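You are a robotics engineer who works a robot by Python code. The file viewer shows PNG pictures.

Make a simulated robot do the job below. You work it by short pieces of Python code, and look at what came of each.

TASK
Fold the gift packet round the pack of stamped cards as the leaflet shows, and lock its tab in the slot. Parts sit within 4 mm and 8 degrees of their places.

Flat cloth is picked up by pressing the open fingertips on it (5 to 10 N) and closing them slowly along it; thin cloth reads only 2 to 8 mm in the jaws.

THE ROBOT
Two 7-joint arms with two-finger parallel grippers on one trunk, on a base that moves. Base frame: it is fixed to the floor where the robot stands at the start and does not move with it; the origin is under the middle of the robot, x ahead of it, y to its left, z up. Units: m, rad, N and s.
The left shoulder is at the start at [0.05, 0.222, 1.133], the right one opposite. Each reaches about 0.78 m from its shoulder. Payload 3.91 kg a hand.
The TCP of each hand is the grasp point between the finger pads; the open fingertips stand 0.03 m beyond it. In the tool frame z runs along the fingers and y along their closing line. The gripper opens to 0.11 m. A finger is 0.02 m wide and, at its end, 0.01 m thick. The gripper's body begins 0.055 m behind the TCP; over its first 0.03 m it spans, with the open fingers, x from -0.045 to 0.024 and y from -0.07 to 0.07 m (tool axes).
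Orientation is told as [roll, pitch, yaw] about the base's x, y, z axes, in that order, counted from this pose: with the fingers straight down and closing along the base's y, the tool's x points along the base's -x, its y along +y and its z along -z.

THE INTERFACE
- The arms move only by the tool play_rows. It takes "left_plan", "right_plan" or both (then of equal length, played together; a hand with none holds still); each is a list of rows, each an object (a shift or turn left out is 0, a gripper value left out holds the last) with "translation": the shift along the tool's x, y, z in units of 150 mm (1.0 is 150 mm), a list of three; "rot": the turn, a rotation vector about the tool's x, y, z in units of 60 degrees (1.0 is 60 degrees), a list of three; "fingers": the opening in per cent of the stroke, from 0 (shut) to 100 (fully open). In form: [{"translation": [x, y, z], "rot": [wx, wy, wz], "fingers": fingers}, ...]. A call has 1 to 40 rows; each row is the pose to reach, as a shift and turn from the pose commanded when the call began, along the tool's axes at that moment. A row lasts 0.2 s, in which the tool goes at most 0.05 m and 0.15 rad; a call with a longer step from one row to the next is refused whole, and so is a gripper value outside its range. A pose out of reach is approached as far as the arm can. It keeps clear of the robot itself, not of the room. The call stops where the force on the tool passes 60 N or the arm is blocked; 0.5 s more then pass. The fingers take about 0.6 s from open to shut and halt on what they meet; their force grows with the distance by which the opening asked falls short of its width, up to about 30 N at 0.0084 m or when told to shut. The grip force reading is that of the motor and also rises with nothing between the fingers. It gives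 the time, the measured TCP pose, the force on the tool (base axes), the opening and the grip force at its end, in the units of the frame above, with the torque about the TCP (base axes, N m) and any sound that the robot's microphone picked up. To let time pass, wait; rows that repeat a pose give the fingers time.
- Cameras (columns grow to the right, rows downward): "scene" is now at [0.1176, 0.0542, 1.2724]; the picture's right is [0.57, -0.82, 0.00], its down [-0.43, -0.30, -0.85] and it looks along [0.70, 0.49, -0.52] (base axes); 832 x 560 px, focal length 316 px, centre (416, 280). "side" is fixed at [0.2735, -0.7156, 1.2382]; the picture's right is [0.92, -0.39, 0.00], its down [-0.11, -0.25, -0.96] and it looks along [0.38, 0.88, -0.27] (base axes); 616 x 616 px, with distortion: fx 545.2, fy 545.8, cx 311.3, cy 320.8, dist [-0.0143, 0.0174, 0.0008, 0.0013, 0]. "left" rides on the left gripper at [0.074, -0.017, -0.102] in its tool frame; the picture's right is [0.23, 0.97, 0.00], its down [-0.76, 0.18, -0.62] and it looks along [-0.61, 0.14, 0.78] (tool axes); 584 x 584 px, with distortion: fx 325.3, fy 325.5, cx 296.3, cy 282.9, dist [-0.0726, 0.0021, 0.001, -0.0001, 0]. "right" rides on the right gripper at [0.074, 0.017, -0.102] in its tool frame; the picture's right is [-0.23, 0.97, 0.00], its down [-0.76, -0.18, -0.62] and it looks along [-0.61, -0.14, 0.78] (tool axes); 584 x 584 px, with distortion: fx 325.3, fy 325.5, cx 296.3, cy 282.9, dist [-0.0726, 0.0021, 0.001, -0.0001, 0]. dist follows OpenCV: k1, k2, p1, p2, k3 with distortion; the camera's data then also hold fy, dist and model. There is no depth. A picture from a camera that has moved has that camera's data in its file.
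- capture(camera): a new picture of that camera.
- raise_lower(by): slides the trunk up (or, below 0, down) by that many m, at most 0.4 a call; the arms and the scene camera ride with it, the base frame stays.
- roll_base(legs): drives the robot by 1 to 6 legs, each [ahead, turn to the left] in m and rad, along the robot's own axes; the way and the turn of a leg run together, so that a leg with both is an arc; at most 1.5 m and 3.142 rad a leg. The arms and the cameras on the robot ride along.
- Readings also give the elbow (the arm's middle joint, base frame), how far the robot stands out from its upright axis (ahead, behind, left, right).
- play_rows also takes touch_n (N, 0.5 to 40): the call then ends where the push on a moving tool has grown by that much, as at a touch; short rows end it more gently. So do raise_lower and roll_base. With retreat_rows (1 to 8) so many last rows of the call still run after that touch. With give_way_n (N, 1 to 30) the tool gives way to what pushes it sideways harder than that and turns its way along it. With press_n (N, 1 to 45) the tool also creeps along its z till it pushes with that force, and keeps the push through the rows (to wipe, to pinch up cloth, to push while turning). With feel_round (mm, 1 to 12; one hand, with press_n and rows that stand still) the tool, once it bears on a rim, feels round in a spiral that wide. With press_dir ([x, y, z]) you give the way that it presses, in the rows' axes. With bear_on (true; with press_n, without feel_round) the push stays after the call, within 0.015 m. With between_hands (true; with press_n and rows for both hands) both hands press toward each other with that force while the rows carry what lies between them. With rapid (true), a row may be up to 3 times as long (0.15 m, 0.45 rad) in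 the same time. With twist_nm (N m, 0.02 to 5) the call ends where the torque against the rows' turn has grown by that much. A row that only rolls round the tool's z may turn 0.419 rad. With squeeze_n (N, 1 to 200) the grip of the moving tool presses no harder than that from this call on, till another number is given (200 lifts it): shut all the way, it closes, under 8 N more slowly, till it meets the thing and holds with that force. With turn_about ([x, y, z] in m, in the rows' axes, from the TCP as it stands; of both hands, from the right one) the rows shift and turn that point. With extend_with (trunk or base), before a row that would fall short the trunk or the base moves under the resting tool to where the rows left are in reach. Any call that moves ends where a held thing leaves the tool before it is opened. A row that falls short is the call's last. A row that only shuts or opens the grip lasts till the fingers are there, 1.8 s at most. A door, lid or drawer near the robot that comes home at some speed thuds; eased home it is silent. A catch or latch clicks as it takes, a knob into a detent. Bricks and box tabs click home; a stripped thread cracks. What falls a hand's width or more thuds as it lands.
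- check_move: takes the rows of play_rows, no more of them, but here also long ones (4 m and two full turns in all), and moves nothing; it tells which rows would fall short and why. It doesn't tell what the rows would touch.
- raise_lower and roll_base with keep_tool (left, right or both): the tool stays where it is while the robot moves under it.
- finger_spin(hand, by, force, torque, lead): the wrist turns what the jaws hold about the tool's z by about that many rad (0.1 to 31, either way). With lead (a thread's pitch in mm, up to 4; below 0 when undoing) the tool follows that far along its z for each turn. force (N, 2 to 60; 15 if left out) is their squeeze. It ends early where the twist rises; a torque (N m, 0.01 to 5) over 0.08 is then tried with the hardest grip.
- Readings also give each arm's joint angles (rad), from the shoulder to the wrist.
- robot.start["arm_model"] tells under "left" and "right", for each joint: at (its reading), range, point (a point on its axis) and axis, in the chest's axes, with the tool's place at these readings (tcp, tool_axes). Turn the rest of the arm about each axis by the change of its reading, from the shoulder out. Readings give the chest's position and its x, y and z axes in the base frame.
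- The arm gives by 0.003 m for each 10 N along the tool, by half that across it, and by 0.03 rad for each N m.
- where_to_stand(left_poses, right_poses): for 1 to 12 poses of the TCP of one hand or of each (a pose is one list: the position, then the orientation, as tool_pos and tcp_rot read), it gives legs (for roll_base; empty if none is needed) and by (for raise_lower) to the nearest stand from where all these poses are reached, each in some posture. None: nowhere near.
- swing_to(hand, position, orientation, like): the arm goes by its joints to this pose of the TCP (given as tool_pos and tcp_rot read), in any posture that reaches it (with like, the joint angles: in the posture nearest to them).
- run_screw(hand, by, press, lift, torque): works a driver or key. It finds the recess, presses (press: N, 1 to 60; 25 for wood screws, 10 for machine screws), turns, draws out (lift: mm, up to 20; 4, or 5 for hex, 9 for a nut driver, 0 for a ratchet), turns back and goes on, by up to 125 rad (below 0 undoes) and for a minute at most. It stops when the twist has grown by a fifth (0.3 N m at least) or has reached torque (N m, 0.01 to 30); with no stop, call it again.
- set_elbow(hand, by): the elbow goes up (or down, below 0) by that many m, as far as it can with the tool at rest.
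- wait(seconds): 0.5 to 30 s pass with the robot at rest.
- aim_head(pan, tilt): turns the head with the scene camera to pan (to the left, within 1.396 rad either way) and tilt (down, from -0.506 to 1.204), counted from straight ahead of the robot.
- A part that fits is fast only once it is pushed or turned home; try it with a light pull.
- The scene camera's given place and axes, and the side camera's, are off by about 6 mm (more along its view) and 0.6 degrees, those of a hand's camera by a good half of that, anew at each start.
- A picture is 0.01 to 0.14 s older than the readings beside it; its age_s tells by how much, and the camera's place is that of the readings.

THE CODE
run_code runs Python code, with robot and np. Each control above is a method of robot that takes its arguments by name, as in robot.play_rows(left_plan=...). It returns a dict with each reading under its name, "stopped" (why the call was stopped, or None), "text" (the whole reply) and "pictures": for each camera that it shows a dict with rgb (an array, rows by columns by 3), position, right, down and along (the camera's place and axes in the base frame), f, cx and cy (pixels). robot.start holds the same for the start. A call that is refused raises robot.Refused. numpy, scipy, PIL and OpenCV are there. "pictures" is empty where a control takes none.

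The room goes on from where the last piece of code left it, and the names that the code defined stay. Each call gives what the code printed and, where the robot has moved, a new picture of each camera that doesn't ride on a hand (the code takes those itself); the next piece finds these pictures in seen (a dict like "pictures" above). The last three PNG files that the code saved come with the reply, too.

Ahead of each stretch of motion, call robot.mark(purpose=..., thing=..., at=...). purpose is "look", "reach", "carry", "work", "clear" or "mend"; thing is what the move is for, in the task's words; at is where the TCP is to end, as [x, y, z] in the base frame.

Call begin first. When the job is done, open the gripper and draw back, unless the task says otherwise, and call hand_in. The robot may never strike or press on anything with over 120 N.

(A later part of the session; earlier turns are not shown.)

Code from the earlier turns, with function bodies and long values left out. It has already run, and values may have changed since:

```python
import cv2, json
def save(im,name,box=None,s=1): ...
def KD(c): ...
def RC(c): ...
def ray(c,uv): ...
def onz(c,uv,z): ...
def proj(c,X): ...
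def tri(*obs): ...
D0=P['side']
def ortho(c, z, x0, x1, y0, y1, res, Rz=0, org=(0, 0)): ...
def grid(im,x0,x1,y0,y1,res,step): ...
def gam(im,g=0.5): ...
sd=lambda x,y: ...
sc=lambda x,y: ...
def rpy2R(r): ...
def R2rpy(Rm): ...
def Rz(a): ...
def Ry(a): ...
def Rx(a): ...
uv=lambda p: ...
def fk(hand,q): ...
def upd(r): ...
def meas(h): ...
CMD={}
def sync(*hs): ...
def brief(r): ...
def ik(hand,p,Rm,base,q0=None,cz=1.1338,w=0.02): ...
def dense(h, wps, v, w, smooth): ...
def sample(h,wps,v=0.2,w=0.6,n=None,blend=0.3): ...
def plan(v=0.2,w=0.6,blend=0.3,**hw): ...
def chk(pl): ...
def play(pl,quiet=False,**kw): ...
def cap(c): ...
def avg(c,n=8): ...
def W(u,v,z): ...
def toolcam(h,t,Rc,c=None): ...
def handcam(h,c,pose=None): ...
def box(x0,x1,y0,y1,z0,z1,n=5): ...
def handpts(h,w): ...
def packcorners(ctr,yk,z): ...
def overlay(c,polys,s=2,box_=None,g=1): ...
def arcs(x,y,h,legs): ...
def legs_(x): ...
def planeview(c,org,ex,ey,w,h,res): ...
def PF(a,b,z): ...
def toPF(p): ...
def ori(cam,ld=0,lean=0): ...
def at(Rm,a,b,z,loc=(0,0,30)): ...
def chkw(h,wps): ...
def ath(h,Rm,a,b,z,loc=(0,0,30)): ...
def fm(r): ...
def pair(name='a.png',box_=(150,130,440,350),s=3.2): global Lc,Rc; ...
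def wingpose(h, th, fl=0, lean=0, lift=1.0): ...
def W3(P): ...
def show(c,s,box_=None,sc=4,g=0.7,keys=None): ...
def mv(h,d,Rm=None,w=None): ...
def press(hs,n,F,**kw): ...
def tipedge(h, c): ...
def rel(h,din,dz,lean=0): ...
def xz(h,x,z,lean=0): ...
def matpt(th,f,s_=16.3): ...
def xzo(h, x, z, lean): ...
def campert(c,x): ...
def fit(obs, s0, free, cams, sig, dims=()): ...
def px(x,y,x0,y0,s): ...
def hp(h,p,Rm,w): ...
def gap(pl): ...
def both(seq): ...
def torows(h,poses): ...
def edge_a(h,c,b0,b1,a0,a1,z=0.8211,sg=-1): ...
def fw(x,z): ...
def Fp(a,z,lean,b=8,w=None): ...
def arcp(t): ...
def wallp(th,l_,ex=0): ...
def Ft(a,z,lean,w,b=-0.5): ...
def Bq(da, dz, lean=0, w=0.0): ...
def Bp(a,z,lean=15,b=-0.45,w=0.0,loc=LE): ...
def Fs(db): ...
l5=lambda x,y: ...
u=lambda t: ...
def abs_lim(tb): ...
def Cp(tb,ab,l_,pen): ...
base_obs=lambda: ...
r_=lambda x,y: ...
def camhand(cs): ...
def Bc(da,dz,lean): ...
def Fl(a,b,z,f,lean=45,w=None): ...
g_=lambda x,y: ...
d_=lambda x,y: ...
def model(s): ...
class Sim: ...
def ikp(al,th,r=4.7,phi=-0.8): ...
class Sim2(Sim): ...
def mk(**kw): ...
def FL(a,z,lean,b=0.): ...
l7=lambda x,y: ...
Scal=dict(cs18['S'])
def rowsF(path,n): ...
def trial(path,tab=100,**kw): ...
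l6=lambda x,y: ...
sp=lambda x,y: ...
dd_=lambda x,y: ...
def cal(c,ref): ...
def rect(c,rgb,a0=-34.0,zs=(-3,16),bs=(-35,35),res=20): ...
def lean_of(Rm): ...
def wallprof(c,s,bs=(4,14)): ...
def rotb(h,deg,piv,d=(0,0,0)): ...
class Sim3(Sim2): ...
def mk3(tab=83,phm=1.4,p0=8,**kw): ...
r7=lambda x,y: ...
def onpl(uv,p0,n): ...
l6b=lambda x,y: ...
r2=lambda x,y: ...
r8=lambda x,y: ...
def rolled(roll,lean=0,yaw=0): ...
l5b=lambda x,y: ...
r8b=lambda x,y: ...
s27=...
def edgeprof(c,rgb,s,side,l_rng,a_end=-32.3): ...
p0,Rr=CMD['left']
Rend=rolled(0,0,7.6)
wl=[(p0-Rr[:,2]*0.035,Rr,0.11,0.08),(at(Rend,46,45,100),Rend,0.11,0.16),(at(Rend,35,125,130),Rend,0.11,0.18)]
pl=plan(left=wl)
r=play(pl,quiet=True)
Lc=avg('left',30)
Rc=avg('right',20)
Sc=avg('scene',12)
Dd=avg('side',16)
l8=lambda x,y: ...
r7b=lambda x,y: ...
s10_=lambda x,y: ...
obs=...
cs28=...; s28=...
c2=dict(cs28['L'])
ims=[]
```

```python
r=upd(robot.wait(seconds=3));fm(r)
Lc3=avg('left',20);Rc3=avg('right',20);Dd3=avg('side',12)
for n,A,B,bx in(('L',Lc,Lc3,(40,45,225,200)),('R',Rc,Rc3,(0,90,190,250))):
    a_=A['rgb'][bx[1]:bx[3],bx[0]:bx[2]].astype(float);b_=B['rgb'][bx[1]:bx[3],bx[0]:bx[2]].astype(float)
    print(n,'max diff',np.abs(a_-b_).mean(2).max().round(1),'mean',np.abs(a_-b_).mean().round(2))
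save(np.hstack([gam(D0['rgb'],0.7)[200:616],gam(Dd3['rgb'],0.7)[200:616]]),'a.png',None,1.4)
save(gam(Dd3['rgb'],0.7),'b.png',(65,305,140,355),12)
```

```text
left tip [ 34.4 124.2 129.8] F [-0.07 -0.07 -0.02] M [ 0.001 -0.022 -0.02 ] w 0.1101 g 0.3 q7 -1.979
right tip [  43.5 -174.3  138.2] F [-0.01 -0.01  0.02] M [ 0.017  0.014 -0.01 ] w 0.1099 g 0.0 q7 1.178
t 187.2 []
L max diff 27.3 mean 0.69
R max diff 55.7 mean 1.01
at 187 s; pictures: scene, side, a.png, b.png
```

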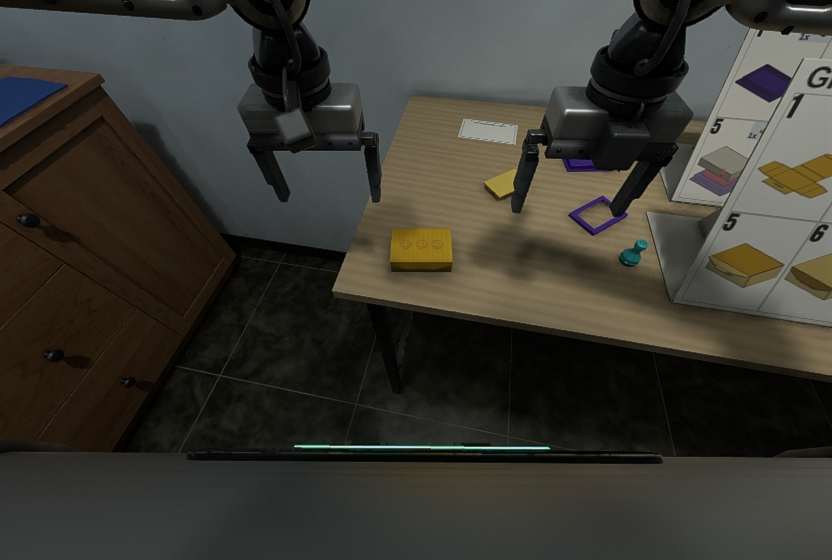

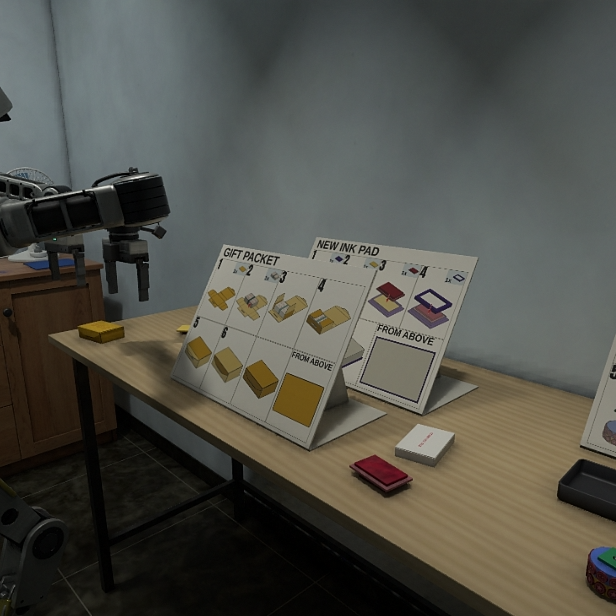

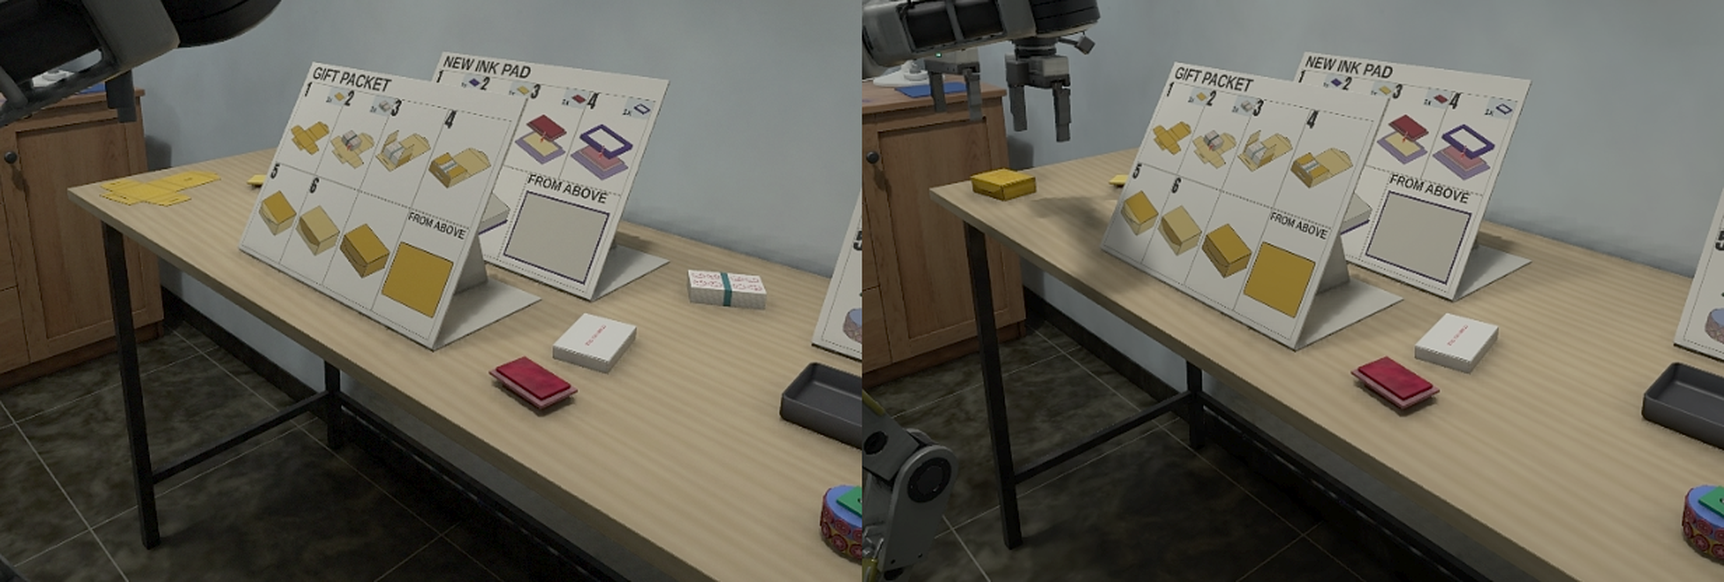

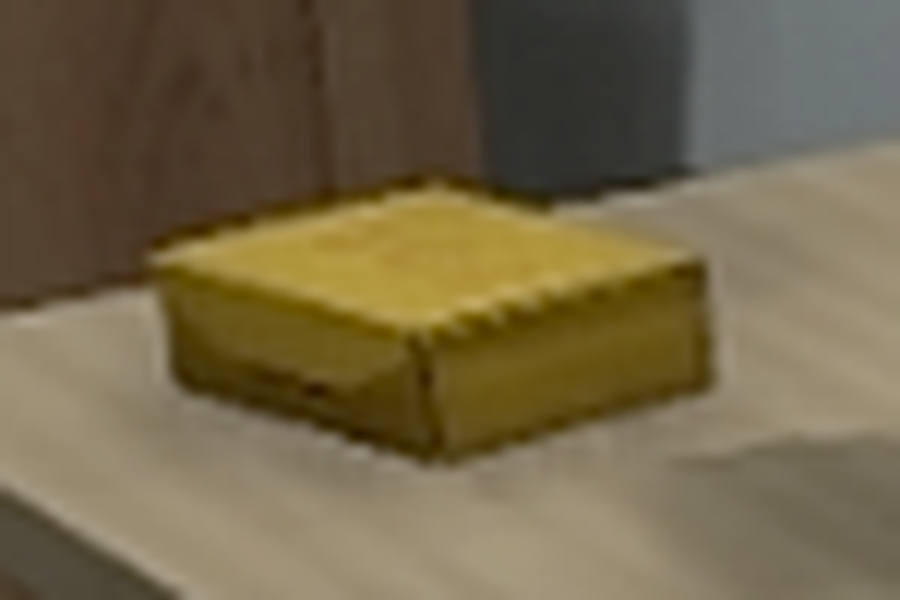

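```python
for n,A,B,bx in(('L',Lc,Lc3,(42,50,220,184)),('R',Rc,Rc3,(0,100,165,238))):
    a_=cv2.cvtColor(A['rgb'][bx[1]:bx[3],bx[0]:bx[2]],cv2.COLOR_RGB2GRAY).astype('float32');b_=cv2.cvtColor(B['rgb'][bx[1]:bx[3],bx[0]:bx[2]],cv2.COLOR_RGB2GRAY).astype('float32')
    _,Wm=cv2.findTransformECC(a_,b_,np.eye(2,3,dtype='float32'),cv2.MOTION_EUCLIDEAN)
    b2=cv2.warpAffine(b_,Wm,a_.shape[::-1],flags=cv2.INTER_CUBIC+cv2.WARP_INVERSE_MAP,borderMode=cv2.BORDER_REPLICATE)
    d=cv2.GaussianBlur(a_-b2,(0,0),0.8)[3:-3,3:-3];print(n,'shift px',Wm[:,2].round(2),'max residual',np.abs(d).max().round(1))
a_=Dd['rgb'][315:348,72:130].astype(float).mean(2);b_=Dd3['rgb'][315:348,72:130].astype(float).mean(2);print('side max diff',np.abs(a_-b_).max().round(1))
```

```text
L shift px [ 0.17 -0.13] max residual 11.1
R shift px [-0.01  0.15] max residual 13.6
side max diff 1.3
at 187 s; pictures: none, as the robot has not moved
```

Request:
hand_in()

```text
Handed in.
```

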